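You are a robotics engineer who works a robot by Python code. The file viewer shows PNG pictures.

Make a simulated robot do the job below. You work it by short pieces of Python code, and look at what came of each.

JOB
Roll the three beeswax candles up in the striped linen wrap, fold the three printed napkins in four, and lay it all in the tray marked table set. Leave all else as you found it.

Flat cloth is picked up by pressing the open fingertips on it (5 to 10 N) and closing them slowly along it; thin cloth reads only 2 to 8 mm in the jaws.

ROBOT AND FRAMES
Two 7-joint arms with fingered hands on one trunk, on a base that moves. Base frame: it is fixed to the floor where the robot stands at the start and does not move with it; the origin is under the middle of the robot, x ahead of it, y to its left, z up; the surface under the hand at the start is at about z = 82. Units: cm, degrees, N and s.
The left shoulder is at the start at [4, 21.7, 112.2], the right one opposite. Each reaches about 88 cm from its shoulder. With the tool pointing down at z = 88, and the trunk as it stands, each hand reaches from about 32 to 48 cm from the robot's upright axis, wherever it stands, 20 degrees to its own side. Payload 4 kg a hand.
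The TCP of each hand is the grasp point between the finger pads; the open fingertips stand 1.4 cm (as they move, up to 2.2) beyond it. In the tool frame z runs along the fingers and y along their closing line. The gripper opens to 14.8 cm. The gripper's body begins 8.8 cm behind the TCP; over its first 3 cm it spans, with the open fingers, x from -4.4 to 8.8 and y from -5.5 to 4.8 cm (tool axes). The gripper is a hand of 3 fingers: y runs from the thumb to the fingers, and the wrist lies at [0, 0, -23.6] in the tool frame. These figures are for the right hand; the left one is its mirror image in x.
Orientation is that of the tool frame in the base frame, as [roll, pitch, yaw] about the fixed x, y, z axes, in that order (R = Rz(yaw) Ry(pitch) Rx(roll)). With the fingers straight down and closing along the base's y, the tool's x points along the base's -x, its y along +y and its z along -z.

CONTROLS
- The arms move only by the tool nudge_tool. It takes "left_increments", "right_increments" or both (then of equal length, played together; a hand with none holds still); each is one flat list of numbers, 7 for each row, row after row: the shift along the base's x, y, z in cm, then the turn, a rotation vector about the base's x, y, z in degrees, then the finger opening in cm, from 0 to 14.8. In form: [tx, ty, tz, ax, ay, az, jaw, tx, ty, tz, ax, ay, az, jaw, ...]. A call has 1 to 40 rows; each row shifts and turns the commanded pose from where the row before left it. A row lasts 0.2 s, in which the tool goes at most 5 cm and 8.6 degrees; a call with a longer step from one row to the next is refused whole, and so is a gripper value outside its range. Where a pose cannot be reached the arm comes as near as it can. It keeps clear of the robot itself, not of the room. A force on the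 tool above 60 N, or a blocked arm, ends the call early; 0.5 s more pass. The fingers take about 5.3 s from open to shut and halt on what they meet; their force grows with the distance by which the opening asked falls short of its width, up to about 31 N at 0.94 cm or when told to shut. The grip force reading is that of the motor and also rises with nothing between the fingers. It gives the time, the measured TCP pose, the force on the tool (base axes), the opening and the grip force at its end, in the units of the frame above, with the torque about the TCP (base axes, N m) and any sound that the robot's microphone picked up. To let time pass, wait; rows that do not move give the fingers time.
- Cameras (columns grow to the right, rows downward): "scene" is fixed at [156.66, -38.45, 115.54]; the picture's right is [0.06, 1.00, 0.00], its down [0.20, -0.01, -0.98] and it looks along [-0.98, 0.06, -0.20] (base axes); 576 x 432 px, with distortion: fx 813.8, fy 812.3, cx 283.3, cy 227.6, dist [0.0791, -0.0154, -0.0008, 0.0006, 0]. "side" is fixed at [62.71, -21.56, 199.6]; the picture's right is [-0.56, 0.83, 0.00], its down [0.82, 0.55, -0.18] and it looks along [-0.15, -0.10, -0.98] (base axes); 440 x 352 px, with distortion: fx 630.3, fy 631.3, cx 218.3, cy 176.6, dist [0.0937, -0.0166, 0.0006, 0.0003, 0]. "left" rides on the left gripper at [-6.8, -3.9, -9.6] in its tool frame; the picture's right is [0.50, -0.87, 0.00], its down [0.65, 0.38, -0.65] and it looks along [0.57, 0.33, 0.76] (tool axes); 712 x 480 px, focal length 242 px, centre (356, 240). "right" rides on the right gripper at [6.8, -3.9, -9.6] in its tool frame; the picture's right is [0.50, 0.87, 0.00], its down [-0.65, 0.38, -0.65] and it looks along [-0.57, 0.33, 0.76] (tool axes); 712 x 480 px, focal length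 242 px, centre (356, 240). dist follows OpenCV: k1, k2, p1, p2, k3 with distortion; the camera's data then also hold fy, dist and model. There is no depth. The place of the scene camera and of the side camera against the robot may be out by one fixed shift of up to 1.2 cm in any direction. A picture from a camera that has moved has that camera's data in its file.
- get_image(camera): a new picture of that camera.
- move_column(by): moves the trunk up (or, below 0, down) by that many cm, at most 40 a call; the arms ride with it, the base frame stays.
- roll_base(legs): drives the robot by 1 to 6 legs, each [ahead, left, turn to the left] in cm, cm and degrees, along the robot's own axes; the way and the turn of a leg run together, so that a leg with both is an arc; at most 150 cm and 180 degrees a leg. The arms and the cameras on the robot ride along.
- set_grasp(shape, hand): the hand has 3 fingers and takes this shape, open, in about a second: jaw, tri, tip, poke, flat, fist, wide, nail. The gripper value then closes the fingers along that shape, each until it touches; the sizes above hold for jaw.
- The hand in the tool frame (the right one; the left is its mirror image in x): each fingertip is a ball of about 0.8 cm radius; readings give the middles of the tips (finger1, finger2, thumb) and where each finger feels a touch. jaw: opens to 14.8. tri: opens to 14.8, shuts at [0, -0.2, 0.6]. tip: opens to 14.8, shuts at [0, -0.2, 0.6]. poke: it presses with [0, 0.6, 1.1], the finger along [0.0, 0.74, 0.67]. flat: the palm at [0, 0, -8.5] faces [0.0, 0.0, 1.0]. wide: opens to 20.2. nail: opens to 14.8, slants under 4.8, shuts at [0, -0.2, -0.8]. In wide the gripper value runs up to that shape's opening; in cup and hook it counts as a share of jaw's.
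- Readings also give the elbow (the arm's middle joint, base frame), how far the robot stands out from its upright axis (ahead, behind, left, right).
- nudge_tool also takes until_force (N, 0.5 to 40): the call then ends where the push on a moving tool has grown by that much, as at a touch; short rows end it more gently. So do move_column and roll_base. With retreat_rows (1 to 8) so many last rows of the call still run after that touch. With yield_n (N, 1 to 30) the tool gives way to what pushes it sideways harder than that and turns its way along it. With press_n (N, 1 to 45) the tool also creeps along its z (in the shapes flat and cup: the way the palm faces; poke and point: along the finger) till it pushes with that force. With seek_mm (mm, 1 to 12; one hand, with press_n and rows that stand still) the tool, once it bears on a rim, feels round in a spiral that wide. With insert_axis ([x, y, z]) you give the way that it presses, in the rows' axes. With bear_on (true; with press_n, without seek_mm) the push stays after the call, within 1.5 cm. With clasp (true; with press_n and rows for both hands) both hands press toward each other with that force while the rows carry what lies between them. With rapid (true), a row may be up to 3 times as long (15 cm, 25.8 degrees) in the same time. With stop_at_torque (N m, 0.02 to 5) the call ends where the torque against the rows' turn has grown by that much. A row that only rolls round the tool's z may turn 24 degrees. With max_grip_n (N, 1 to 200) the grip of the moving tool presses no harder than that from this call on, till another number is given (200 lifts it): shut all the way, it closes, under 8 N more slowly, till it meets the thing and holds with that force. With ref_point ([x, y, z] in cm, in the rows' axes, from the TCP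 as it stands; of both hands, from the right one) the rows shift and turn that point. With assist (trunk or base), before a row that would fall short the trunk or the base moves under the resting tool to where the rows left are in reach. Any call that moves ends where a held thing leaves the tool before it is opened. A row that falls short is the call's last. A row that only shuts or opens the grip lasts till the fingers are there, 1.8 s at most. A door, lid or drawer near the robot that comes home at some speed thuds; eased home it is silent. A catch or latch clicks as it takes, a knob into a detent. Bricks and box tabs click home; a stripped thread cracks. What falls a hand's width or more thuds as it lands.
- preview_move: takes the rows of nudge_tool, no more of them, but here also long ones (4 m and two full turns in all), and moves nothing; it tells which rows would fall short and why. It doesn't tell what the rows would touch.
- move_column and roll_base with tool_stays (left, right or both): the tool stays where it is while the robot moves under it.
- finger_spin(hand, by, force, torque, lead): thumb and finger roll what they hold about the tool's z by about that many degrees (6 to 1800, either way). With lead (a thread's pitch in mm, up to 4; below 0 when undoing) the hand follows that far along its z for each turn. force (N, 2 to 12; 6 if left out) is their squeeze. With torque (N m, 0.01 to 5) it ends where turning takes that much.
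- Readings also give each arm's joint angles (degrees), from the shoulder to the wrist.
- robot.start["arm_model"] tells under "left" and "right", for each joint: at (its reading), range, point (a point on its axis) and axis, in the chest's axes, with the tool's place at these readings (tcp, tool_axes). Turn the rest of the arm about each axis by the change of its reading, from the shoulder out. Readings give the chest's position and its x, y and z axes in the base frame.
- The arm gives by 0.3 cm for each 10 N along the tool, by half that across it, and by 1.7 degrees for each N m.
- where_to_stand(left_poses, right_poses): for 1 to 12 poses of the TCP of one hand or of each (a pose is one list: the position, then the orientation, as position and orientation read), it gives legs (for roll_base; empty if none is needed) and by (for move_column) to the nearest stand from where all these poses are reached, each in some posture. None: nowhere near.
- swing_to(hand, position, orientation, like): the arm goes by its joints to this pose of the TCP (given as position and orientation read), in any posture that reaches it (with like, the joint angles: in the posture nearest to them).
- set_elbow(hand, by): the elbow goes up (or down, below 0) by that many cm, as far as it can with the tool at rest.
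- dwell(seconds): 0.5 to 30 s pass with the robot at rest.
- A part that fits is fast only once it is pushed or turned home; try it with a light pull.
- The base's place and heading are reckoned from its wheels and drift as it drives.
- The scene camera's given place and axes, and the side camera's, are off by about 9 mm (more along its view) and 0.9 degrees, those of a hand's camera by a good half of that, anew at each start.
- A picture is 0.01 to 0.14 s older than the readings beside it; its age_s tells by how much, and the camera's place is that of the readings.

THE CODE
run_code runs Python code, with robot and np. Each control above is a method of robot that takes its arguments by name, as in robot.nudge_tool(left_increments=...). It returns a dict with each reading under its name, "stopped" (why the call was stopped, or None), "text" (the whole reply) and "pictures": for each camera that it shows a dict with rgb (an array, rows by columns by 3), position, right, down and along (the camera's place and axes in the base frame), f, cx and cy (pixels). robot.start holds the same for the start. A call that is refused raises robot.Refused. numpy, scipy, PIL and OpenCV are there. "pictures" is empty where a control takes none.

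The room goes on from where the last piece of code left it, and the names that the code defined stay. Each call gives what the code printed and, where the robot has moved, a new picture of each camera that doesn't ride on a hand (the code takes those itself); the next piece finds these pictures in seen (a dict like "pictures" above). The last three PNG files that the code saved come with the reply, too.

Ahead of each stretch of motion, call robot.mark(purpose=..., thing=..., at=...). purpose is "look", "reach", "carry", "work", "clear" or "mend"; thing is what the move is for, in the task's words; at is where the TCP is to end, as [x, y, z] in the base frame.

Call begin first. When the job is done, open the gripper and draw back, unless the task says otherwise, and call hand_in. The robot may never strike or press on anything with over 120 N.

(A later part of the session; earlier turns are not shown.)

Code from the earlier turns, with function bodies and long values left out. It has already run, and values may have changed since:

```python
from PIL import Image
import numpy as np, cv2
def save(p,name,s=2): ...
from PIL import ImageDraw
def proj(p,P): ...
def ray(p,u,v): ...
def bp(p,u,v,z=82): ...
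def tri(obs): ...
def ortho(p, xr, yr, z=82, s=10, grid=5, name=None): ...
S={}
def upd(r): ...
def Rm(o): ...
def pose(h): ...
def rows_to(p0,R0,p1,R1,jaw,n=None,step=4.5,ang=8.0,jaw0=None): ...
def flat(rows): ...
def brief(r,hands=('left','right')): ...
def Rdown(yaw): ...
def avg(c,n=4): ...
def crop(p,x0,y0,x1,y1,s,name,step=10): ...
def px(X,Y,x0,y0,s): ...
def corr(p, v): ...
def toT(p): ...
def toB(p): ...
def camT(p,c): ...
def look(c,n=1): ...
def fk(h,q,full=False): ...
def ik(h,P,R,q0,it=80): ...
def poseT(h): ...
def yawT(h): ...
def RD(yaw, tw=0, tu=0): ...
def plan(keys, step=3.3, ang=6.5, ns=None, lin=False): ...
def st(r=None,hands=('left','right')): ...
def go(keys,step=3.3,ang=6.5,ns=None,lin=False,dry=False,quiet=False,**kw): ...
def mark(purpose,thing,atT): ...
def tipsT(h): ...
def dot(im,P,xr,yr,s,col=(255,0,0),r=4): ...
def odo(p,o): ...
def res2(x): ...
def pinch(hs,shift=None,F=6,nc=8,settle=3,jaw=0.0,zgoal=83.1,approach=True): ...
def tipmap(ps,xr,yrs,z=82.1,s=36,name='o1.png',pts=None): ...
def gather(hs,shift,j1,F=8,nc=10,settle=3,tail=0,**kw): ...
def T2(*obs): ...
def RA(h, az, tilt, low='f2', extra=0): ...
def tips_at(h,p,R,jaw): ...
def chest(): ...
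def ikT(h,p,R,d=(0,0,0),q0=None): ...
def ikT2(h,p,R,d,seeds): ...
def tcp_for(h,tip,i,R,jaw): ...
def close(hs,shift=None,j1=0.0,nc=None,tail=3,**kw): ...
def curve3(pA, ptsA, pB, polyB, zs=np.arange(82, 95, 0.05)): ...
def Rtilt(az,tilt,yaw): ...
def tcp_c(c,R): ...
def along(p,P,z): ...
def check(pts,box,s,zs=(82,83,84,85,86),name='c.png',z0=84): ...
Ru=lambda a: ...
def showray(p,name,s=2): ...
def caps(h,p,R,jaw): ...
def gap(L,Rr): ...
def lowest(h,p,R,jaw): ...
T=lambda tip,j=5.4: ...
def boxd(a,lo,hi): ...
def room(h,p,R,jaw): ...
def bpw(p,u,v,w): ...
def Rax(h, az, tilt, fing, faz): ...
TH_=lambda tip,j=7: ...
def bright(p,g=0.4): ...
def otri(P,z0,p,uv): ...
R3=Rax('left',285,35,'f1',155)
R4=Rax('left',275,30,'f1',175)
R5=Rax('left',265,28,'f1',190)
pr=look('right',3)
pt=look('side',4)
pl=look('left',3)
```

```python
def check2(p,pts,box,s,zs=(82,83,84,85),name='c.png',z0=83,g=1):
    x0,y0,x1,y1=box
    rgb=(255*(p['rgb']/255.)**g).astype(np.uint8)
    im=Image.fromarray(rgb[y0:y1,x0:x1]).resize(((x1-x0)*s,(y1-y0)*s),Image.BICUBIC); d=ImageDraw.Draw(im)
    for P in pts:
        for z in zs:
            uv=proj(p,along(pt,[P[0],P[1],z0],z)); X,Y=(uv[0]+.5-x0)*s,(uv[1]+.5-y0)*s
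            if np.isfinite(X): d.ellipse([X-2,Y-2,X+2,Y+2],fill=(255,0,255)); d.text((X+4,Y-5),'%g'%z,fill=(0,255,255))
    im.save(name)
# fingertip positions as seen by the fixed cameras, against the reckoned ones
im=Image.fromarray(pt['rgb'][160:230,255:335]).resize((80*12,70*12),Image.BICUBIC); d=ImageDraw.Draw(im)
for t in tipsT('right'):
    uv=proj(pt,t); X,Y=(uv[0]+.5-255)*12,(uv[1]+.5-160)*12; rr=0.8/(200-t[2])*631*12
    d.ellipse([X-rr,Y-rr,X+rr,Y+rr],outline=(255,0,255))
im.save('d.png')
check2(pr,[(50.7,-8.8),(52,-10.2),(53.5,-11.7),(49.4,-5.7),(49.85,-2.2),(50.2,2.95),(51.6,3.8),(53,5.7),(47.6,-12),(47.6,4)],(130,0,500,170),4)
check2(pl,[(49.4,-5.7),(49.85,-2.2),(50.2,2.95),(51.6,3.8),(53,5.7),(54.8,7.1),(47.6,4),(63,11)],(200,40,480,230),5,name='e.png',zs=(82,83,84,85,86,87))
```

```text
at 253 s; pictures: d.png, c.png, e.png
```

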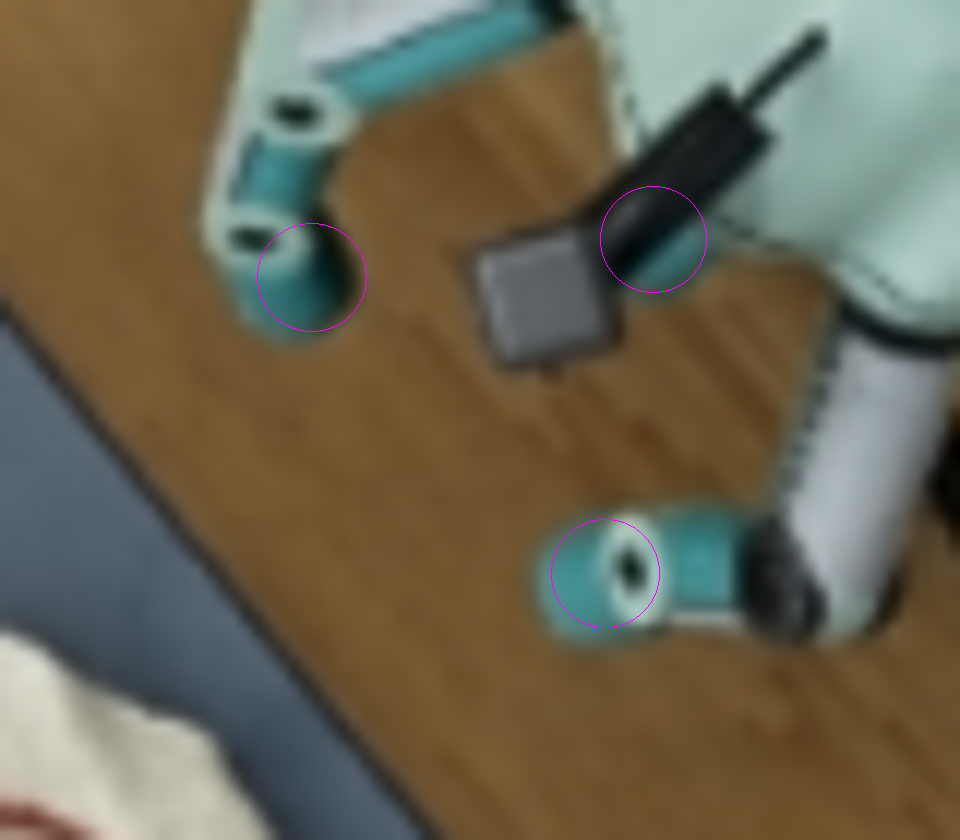

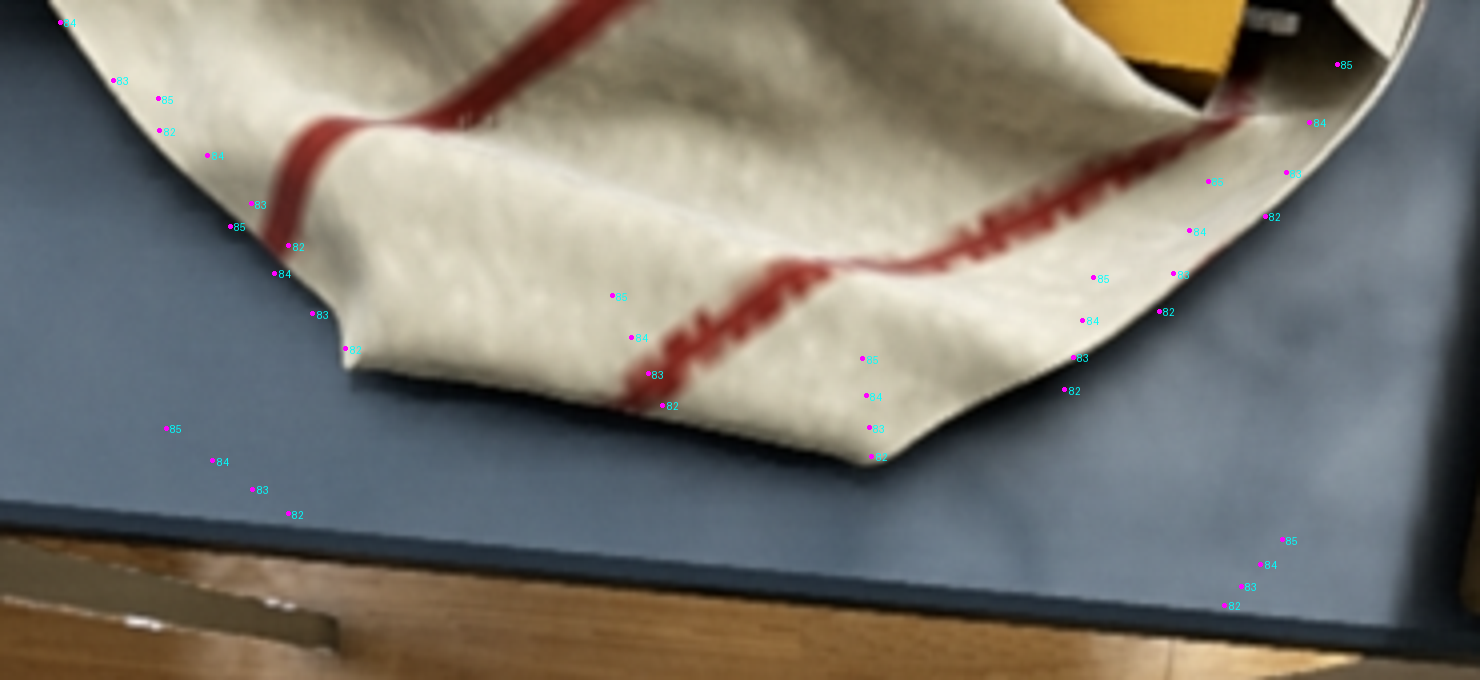

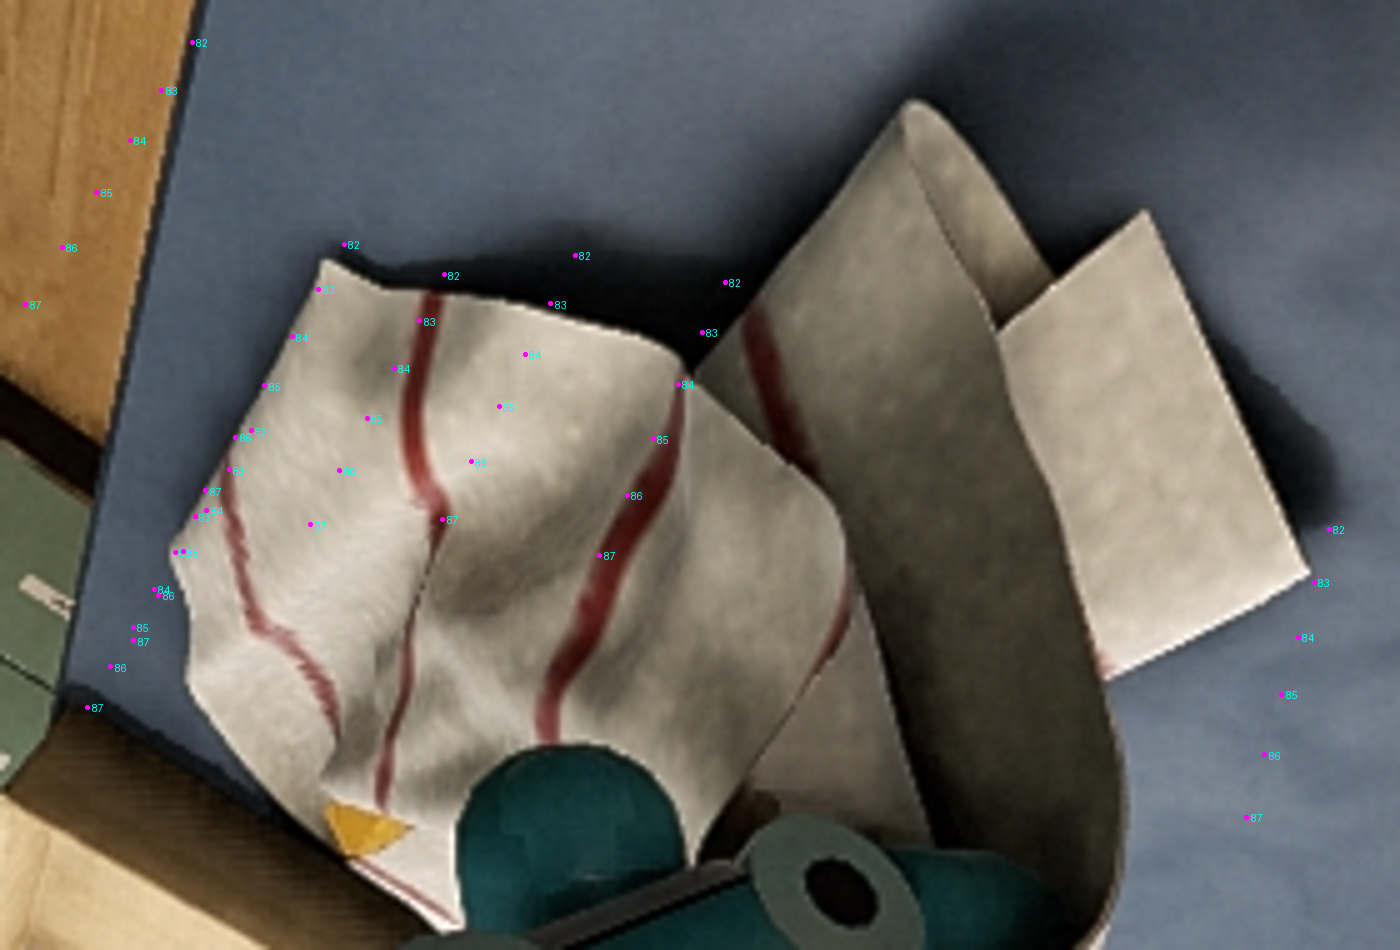

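```python
RP=Rtilt(-10,5,200); c0=np.array([49.75,-3.9,83.08])
print(tips_at('right',tcp_c(c0,RP),RP,4.4).round(2), room('right',tcp_c(c0,RP),RP,4.4), gap((*poseT('left'),0),(tcp_c(c0,RP),RP,4.4)))
mark('reach','striped linen wrap',tcp_c(c0,RP))
go({'right':[(tcp_c(c0+[-1.2,-0.5,3.2],RP),RP,4.4),(tcp_c(c0+[-0.2,0,1],RP),RP,4.4),(tcp_c(c0,RP),RP,4.4)]},ns=[8,2,2])
print(tipsT('right').round(2))
save(look('right',1),'r.png',2)
save(look('left',1),'l.png',2)
```

```text
[[52.69 -4.42 83.34]
 [47.83 -6.2  82.95]
 [48.73 -1.08 82.95]] {'slab': 0.1} (np.float64(3.16), [55.7, 9.2, 93.5])
t 255.5 stopped: None 
  right [49.69 -3.88 83.62] [   2.4    4.2 -160. ] F [ 0.9 -0.1 -0.3] w 4.38 g 0.1 J [90, 21, -100, 87, -123, 95, -72]
   {'right_touch': [None, None, [-0.56, -3.18, 1.5]]}
[[52.65 -4.38 83.27]
 [47.78 -6.08 82.94]
 [48.69 -1.13 82.97]]
at 256 s; pictures: scene, side, r.png, l.png
```

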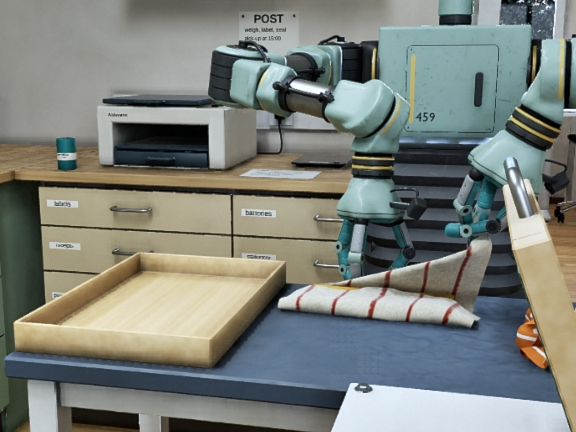

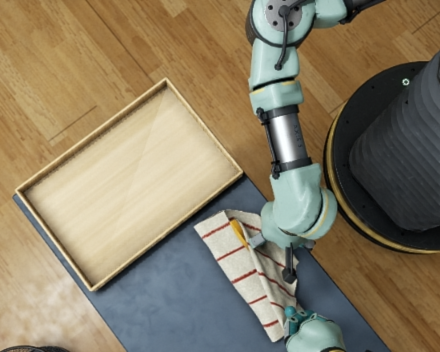

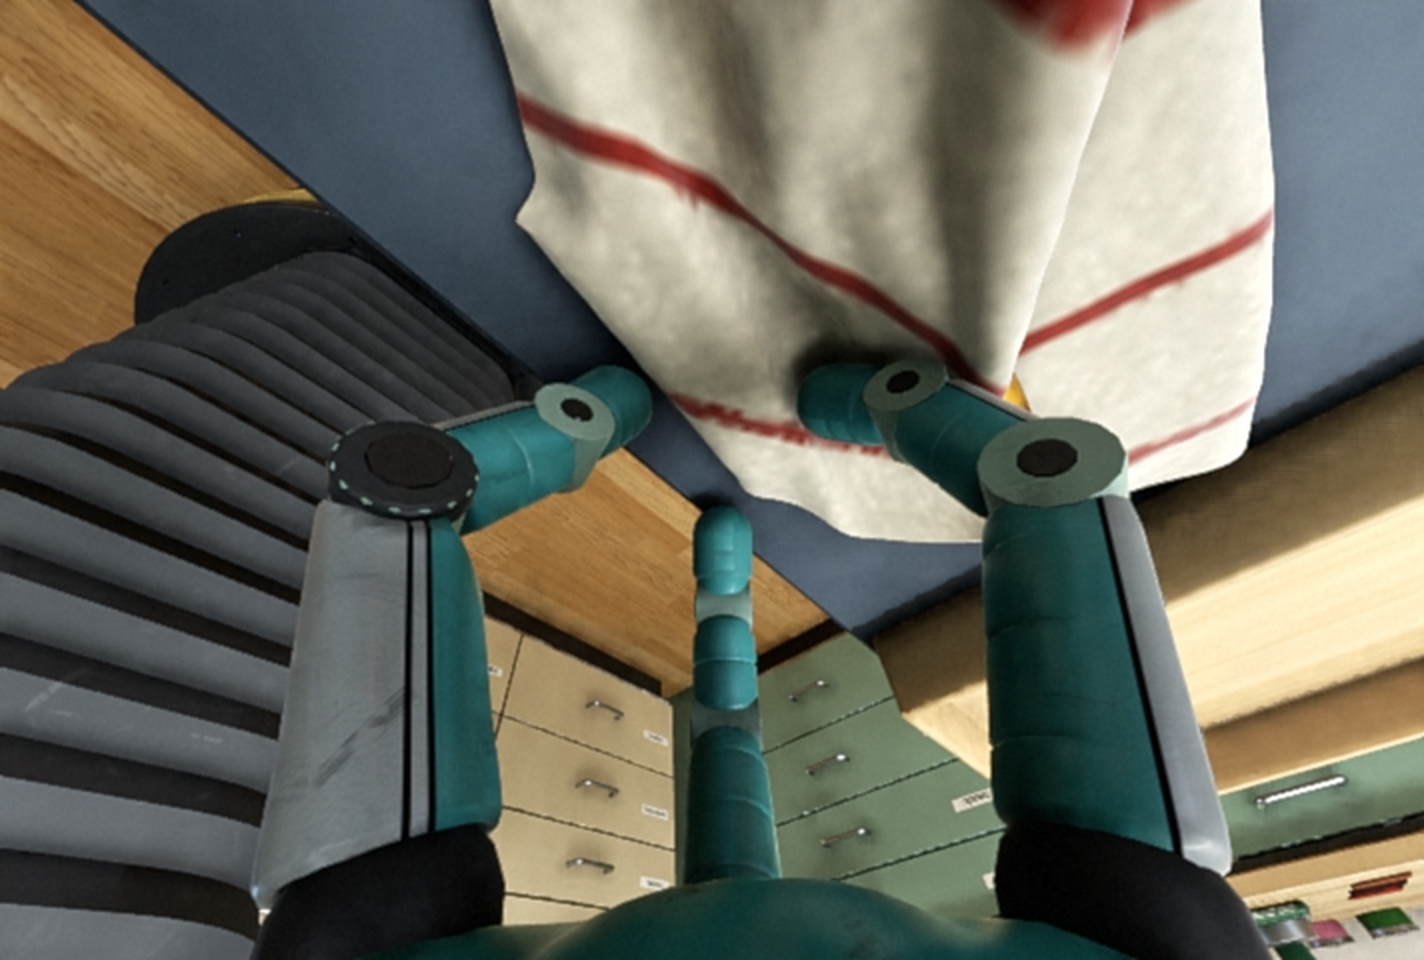

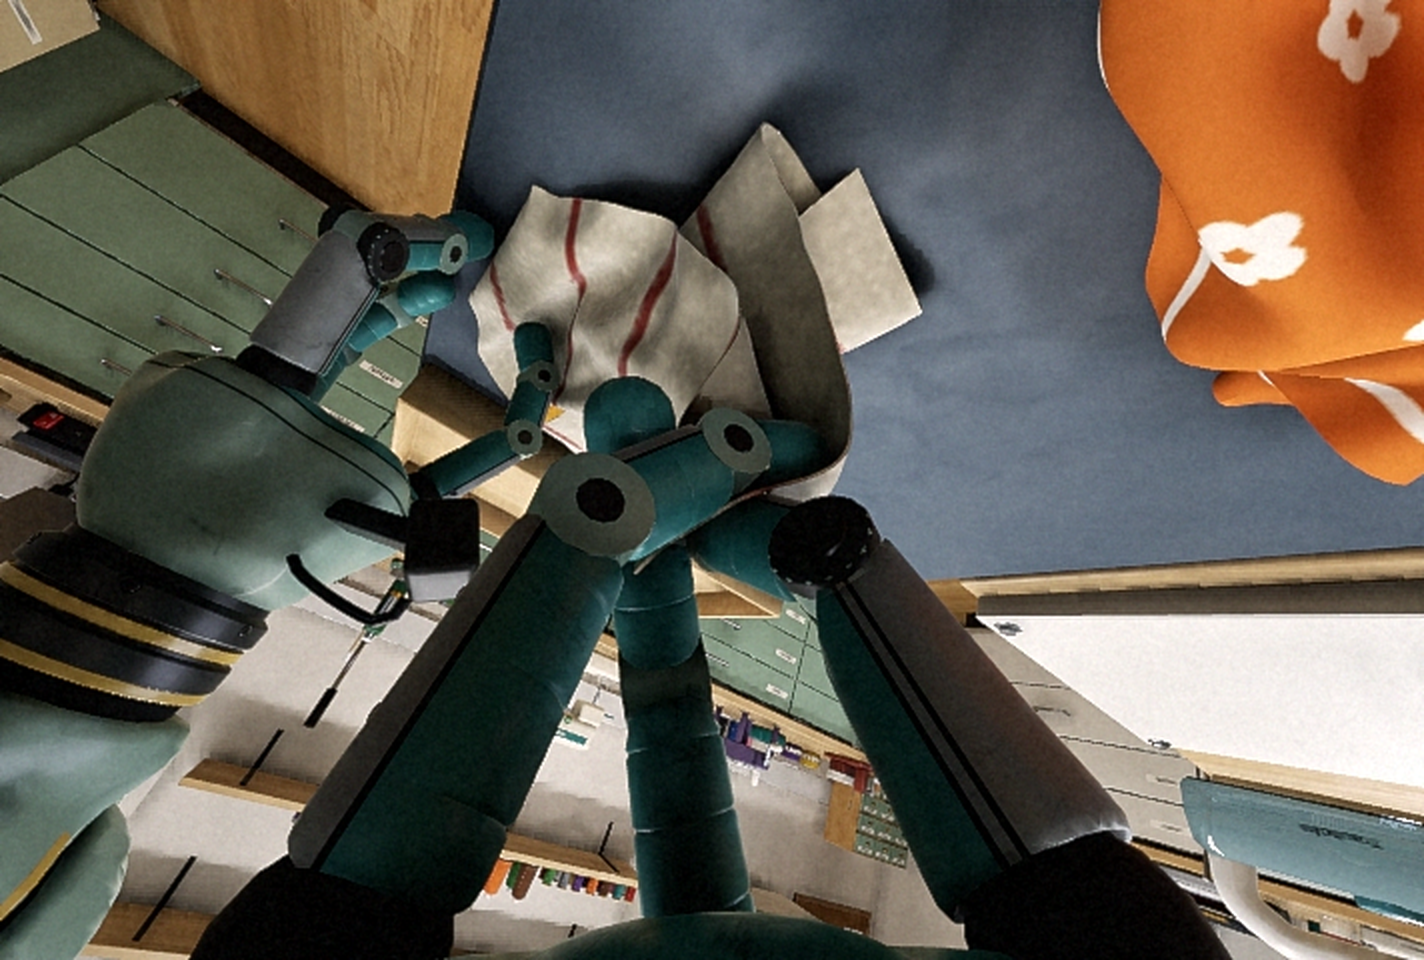

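```python
RP=Rtilt(-10,1.0,200)
go({'right':[(tcp_c([49.8,-3.9,83.1],RP),RP,4.4)]},ns=[1],quiet=True)
r=close(['right'],{'right':[1.1,-0.1,0.05]},nc=9,max_grip_n=15)
save(look('right',1),'r.png',2)
save(look('left',1),'l.png',2)
```

```text
t 259.2 stopped: None 
  right [50.86 -4.02 83.83] [   0.5    1.1 -160. ] F [ 0.6 -1.1  0.1] w 1.28 g 15.1 J [90, 20, -100, 80, -118, 96, -79]
right [[0.68, 0.29, 0.25], [-0.75, 0.25, 0.18], [-0.03, -0.93, 0.35]] None [50.79 -3.91 83.57]
at 261 s; pictures: scene, side, r.png, l.png
```

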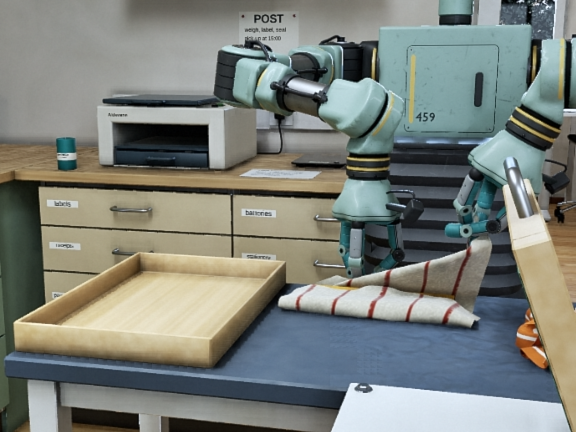

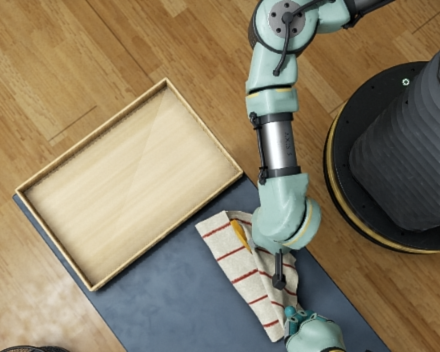

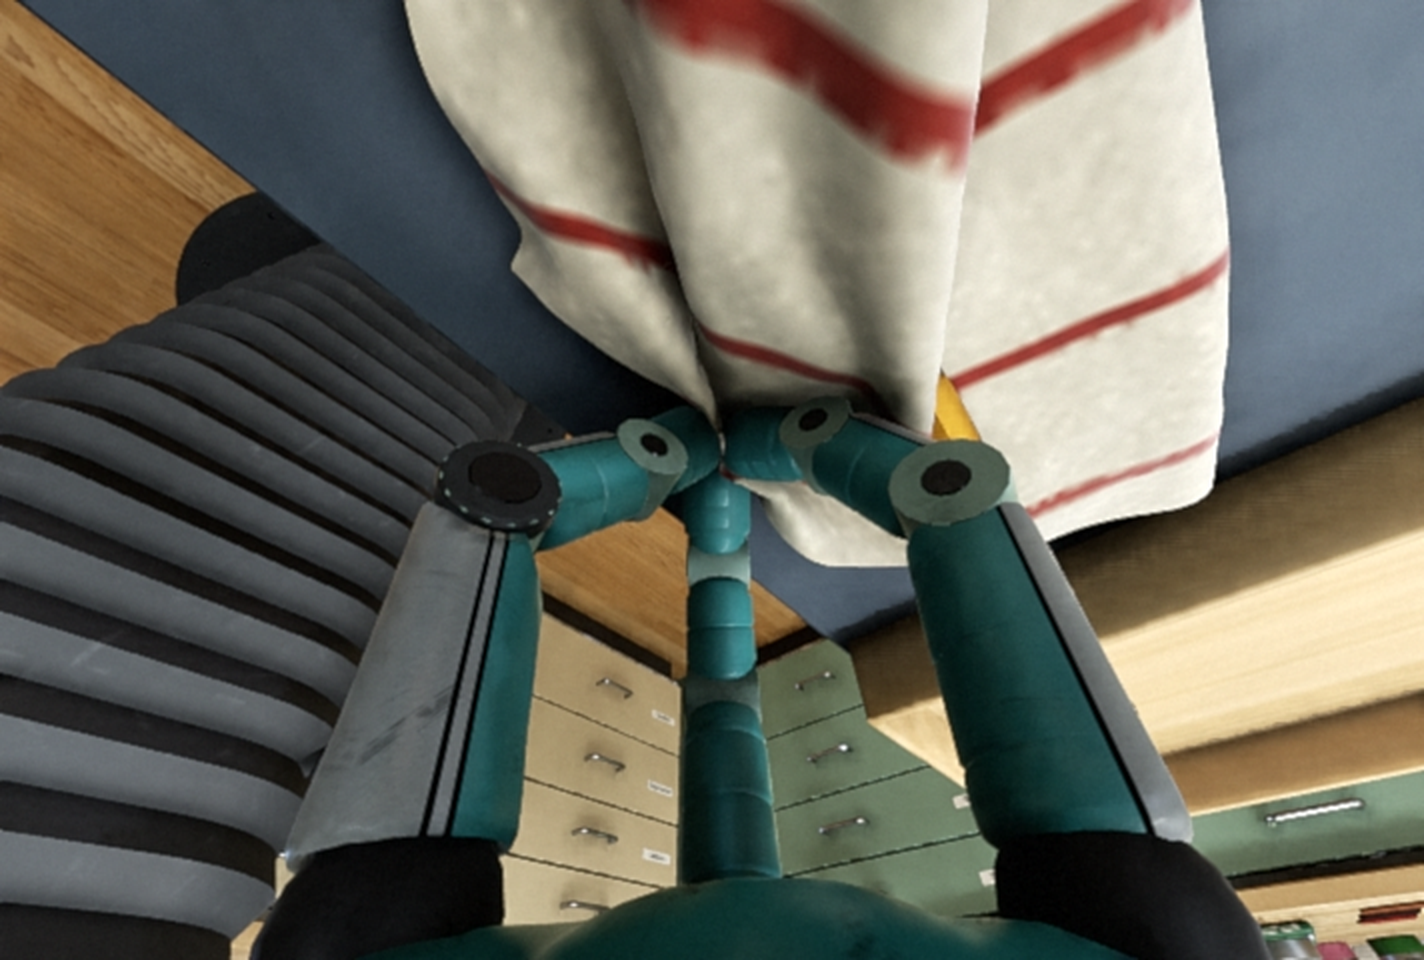

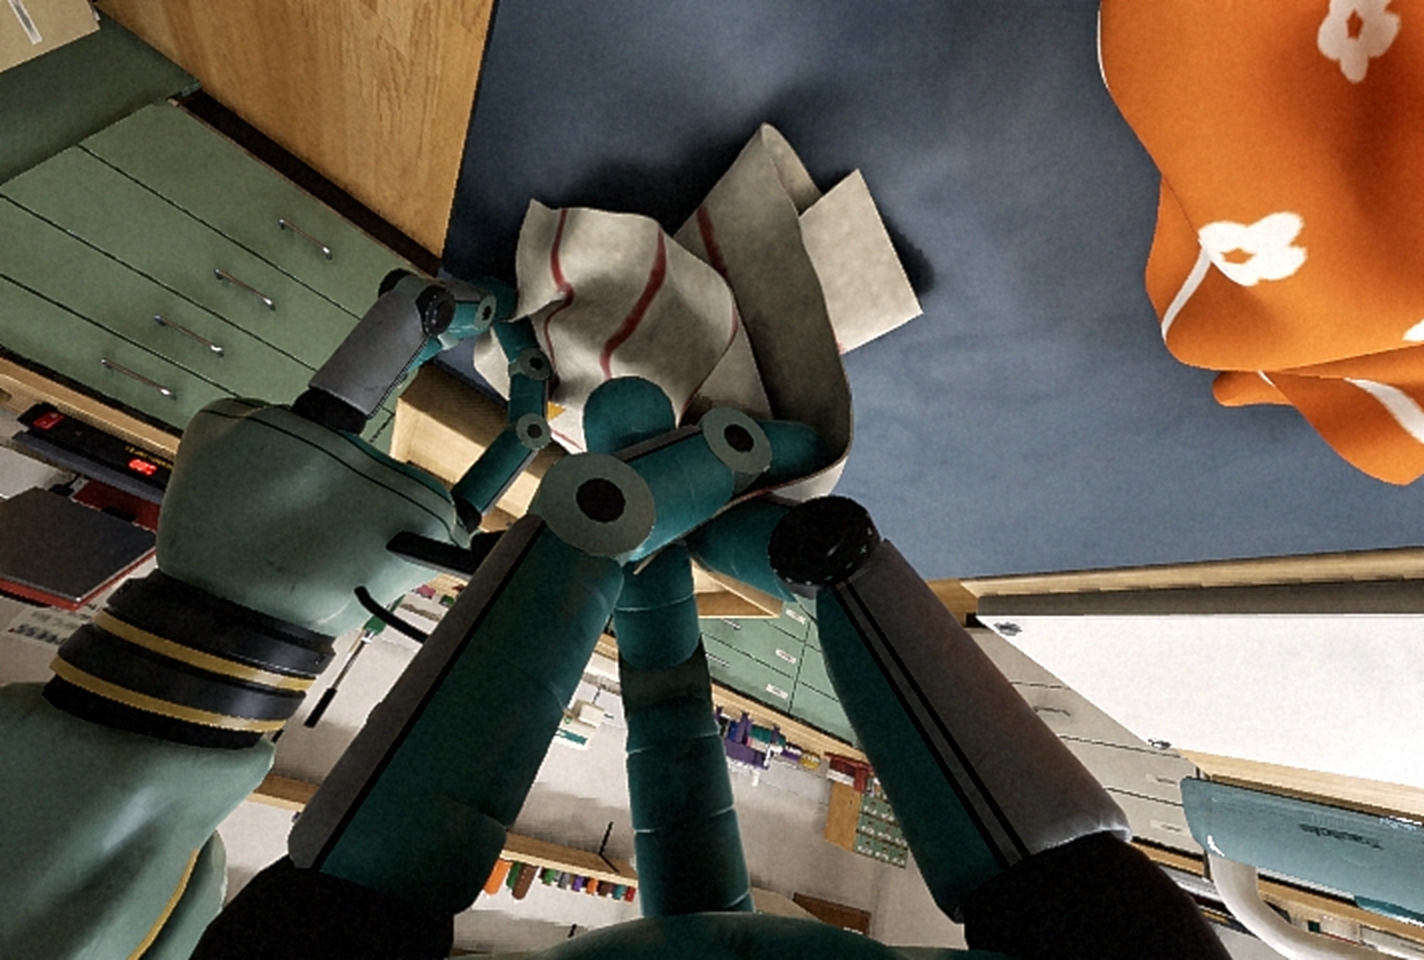

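```python
mark('mend','striped linen wrap',(49.3,-8.2,88.6))
RP2=Rtilt(20,8,215)
go({'right':[((50.5,-4.8,86.3),RP,0),((49.3,-8.2,88.6),RP2,0)]},ns=[3,4])
crop(look('scene',2),260,190,520,360,5,'a.png')
save(look('left',1),'l.png',2)
save(look('right',1),'r.png',2)
```

```text
t 263.9 stopped: None 
  right [49.38 -8.22 88.61] [   1.9    7.4 -144.8] F [2.3 1.3 0.2] w 1.2 g 15.7 J [96, 30, -99, 94, -119, 93, -88]
at 267 s; pictures: scene, side, a.png, l.png, r.png
```

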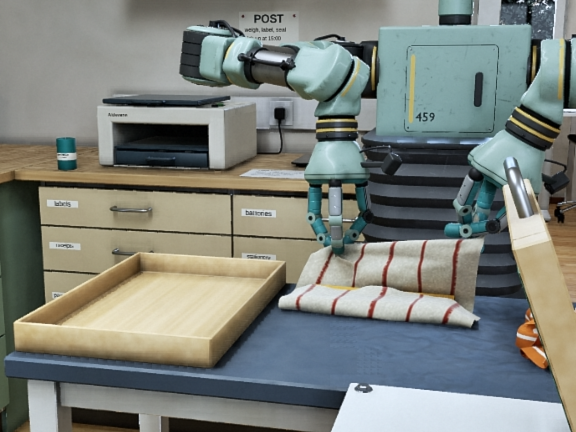

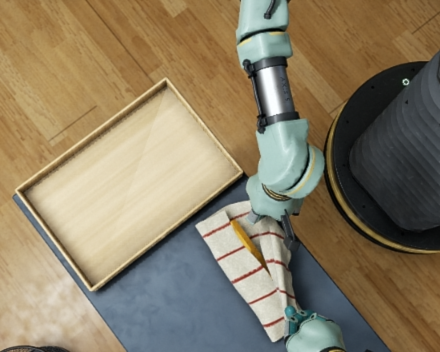

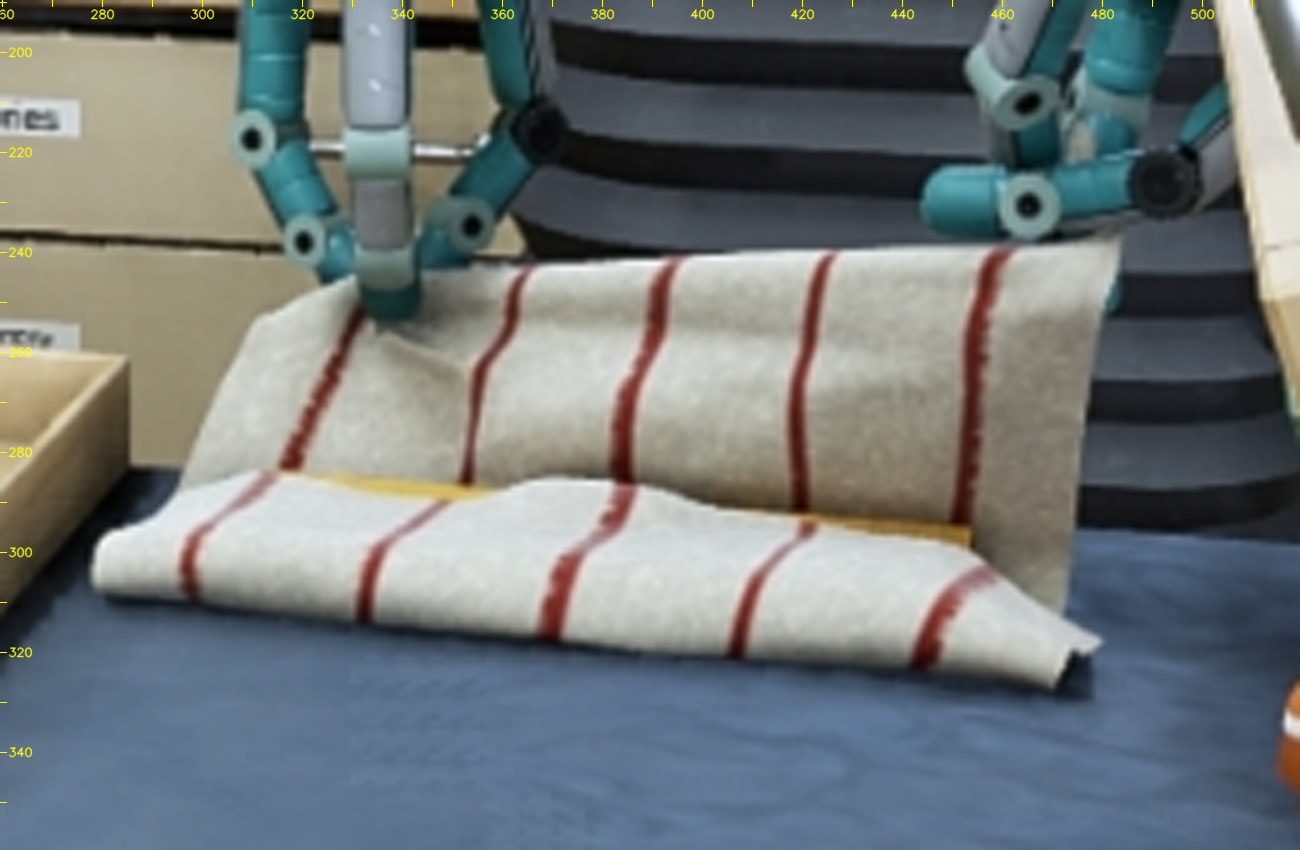

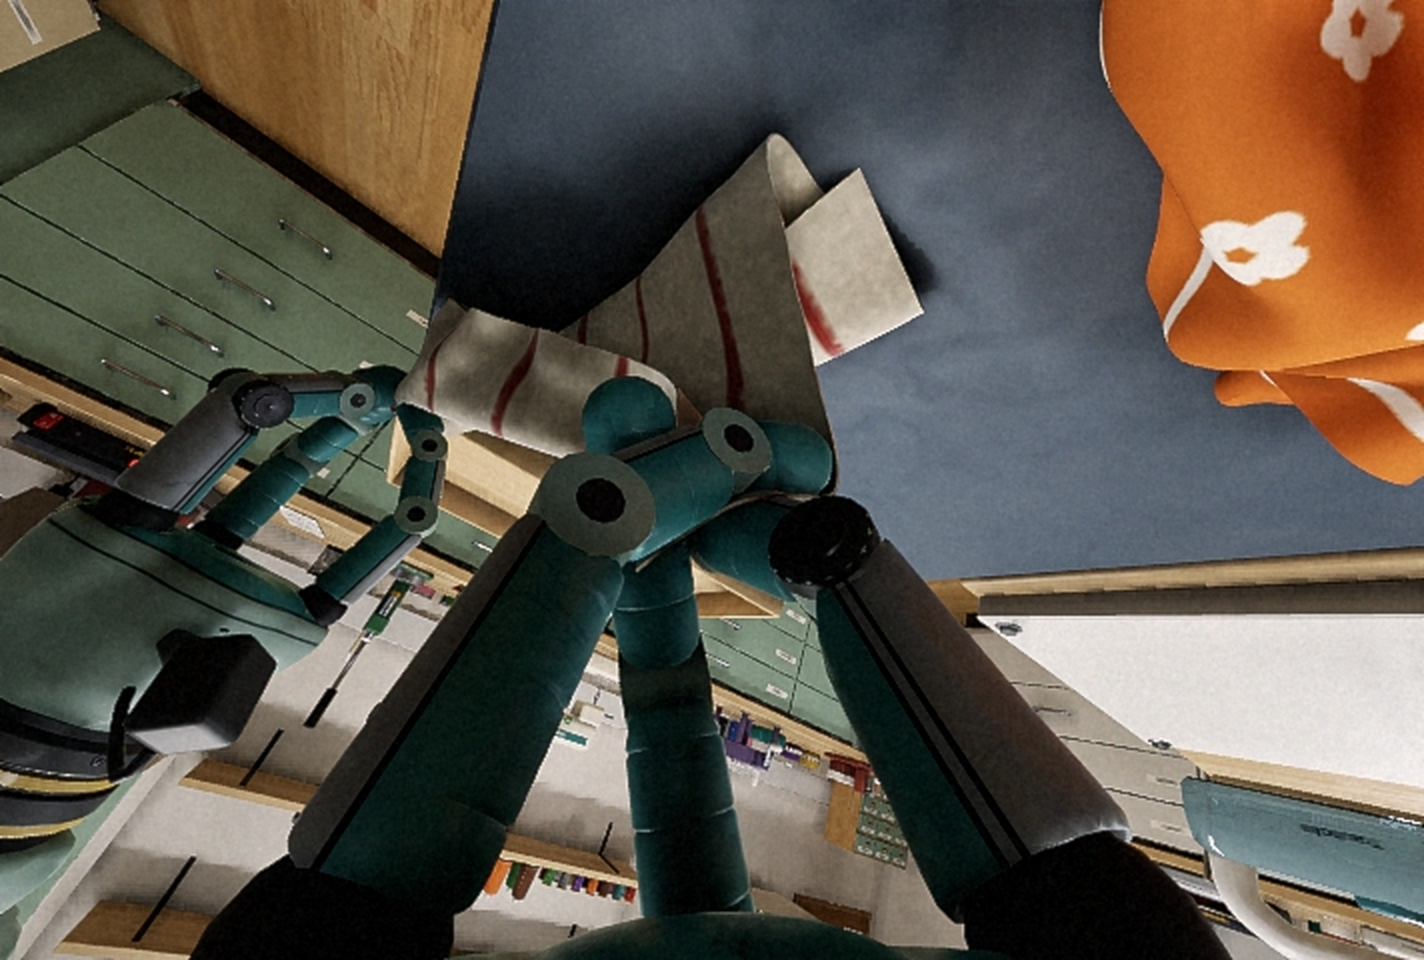

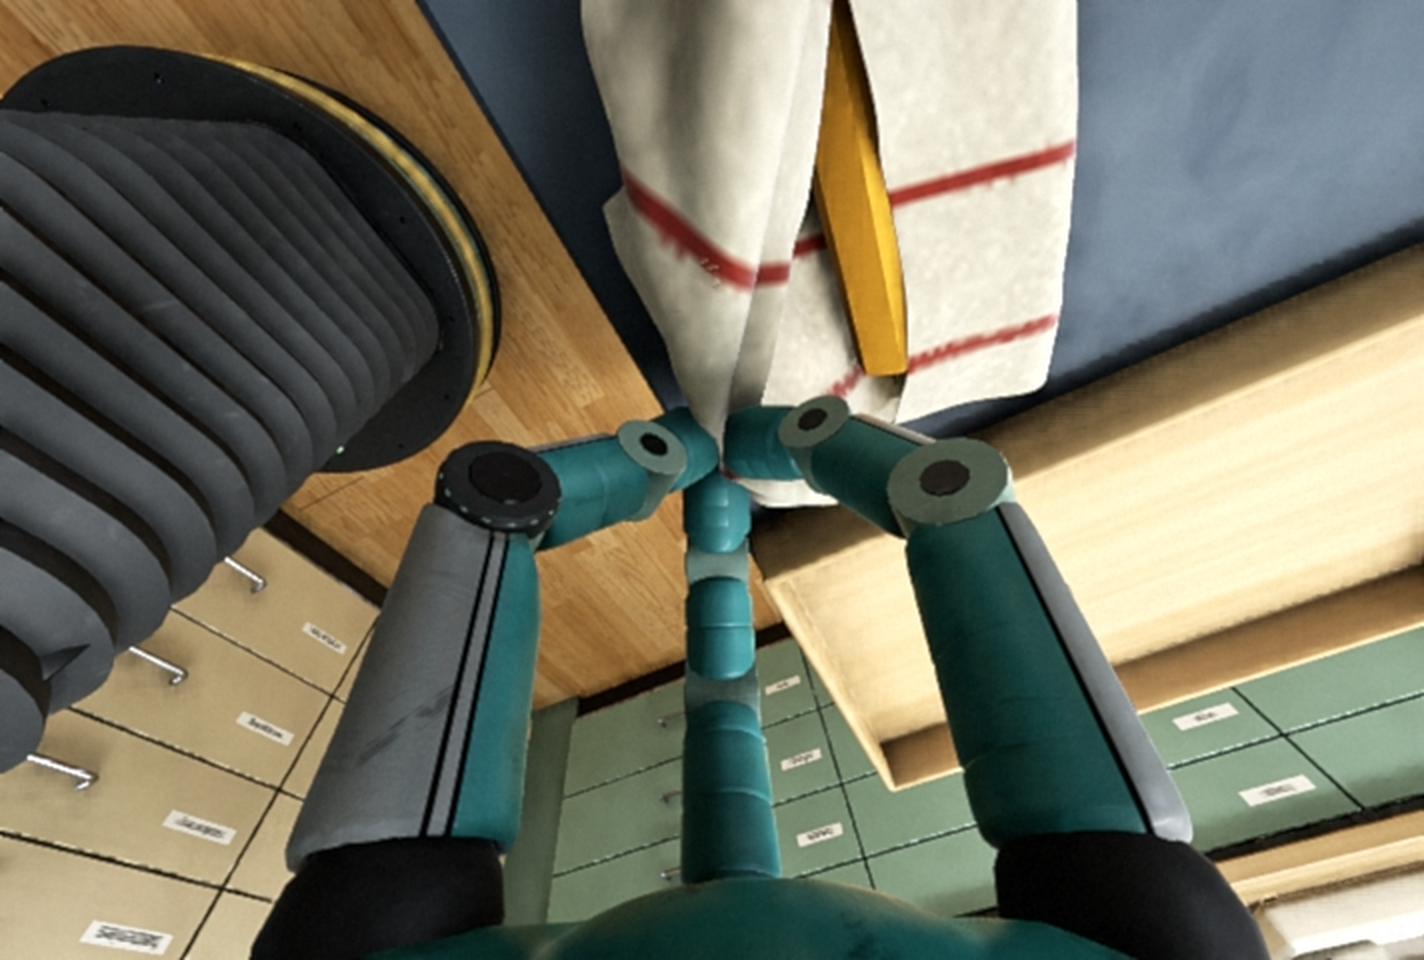

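```python
mark('mend','striped linen wrap',(46.2,-8.7,84.6))
RP3=Rtilt(160,5,205)
go({'right':[((47.3,-8.5,87),RP3,0),((46.2,-8.7,84.6),RP3,0)],'left':[((54.5,8.5,92.4),R4,0),((51,8.2,91.6),R4,0)]},ns=[4,3])
go({'right':[(None,None,3.6)]},ns=[7],quiet=True)
RRp=RA('right',25,33,'f2')
go({'right':[((45.2,-9.2,87),None,4.4),((42.5,-9.5,86),RRp,5.4)],'left':[((52,8.5,92),R4,0),((55,8.8,92.6),R4,0)]},ns=[3,7])
crop(look('scene',2),260,190,520,360,5,'a.png')
ortho(look('side',2),(34,76),(-20,22),z=83,s=22,grid=2,name='o2.png')
save(look('left',1),'l.png',2)
save(look('right',1),'r.png',2)
```

```text
t 270.1 stopped: None 
  right [46.17 -8.67 84.58] [  -3.2   -3.3 -154.9] F [ 1.9 -1.3  0.5] w 1.2 g 14.7 J [92, 29, -100, 90, -114, 97, -85]
  left [50.94  8.28 91.61] [ 24.   18.7 148.9] F [ 0.3 -1.   0.4] w 0.0 g 30.3 J [84, 28, -81, 85, -104, 82, 85]
t 276.7 stopped: None 
  right [42.46 -9.51 86.01] [-18.2  27.9 170.5] F [ 1.8 -0.9  0.7] w 5.32 g 0.1 J [78, 49, -89, 131, -155, 85, -23]
  left [54.99  8.84 92.67] [ 23.7  18.9 149.1] F [ 0.6 -1.1  0. ] w 0.0 g 31.2 J [87, 24, -82, 72, -101, 85, 76]
at 280 s; pictures: scene, side, o2.png, l.png, r.png
```

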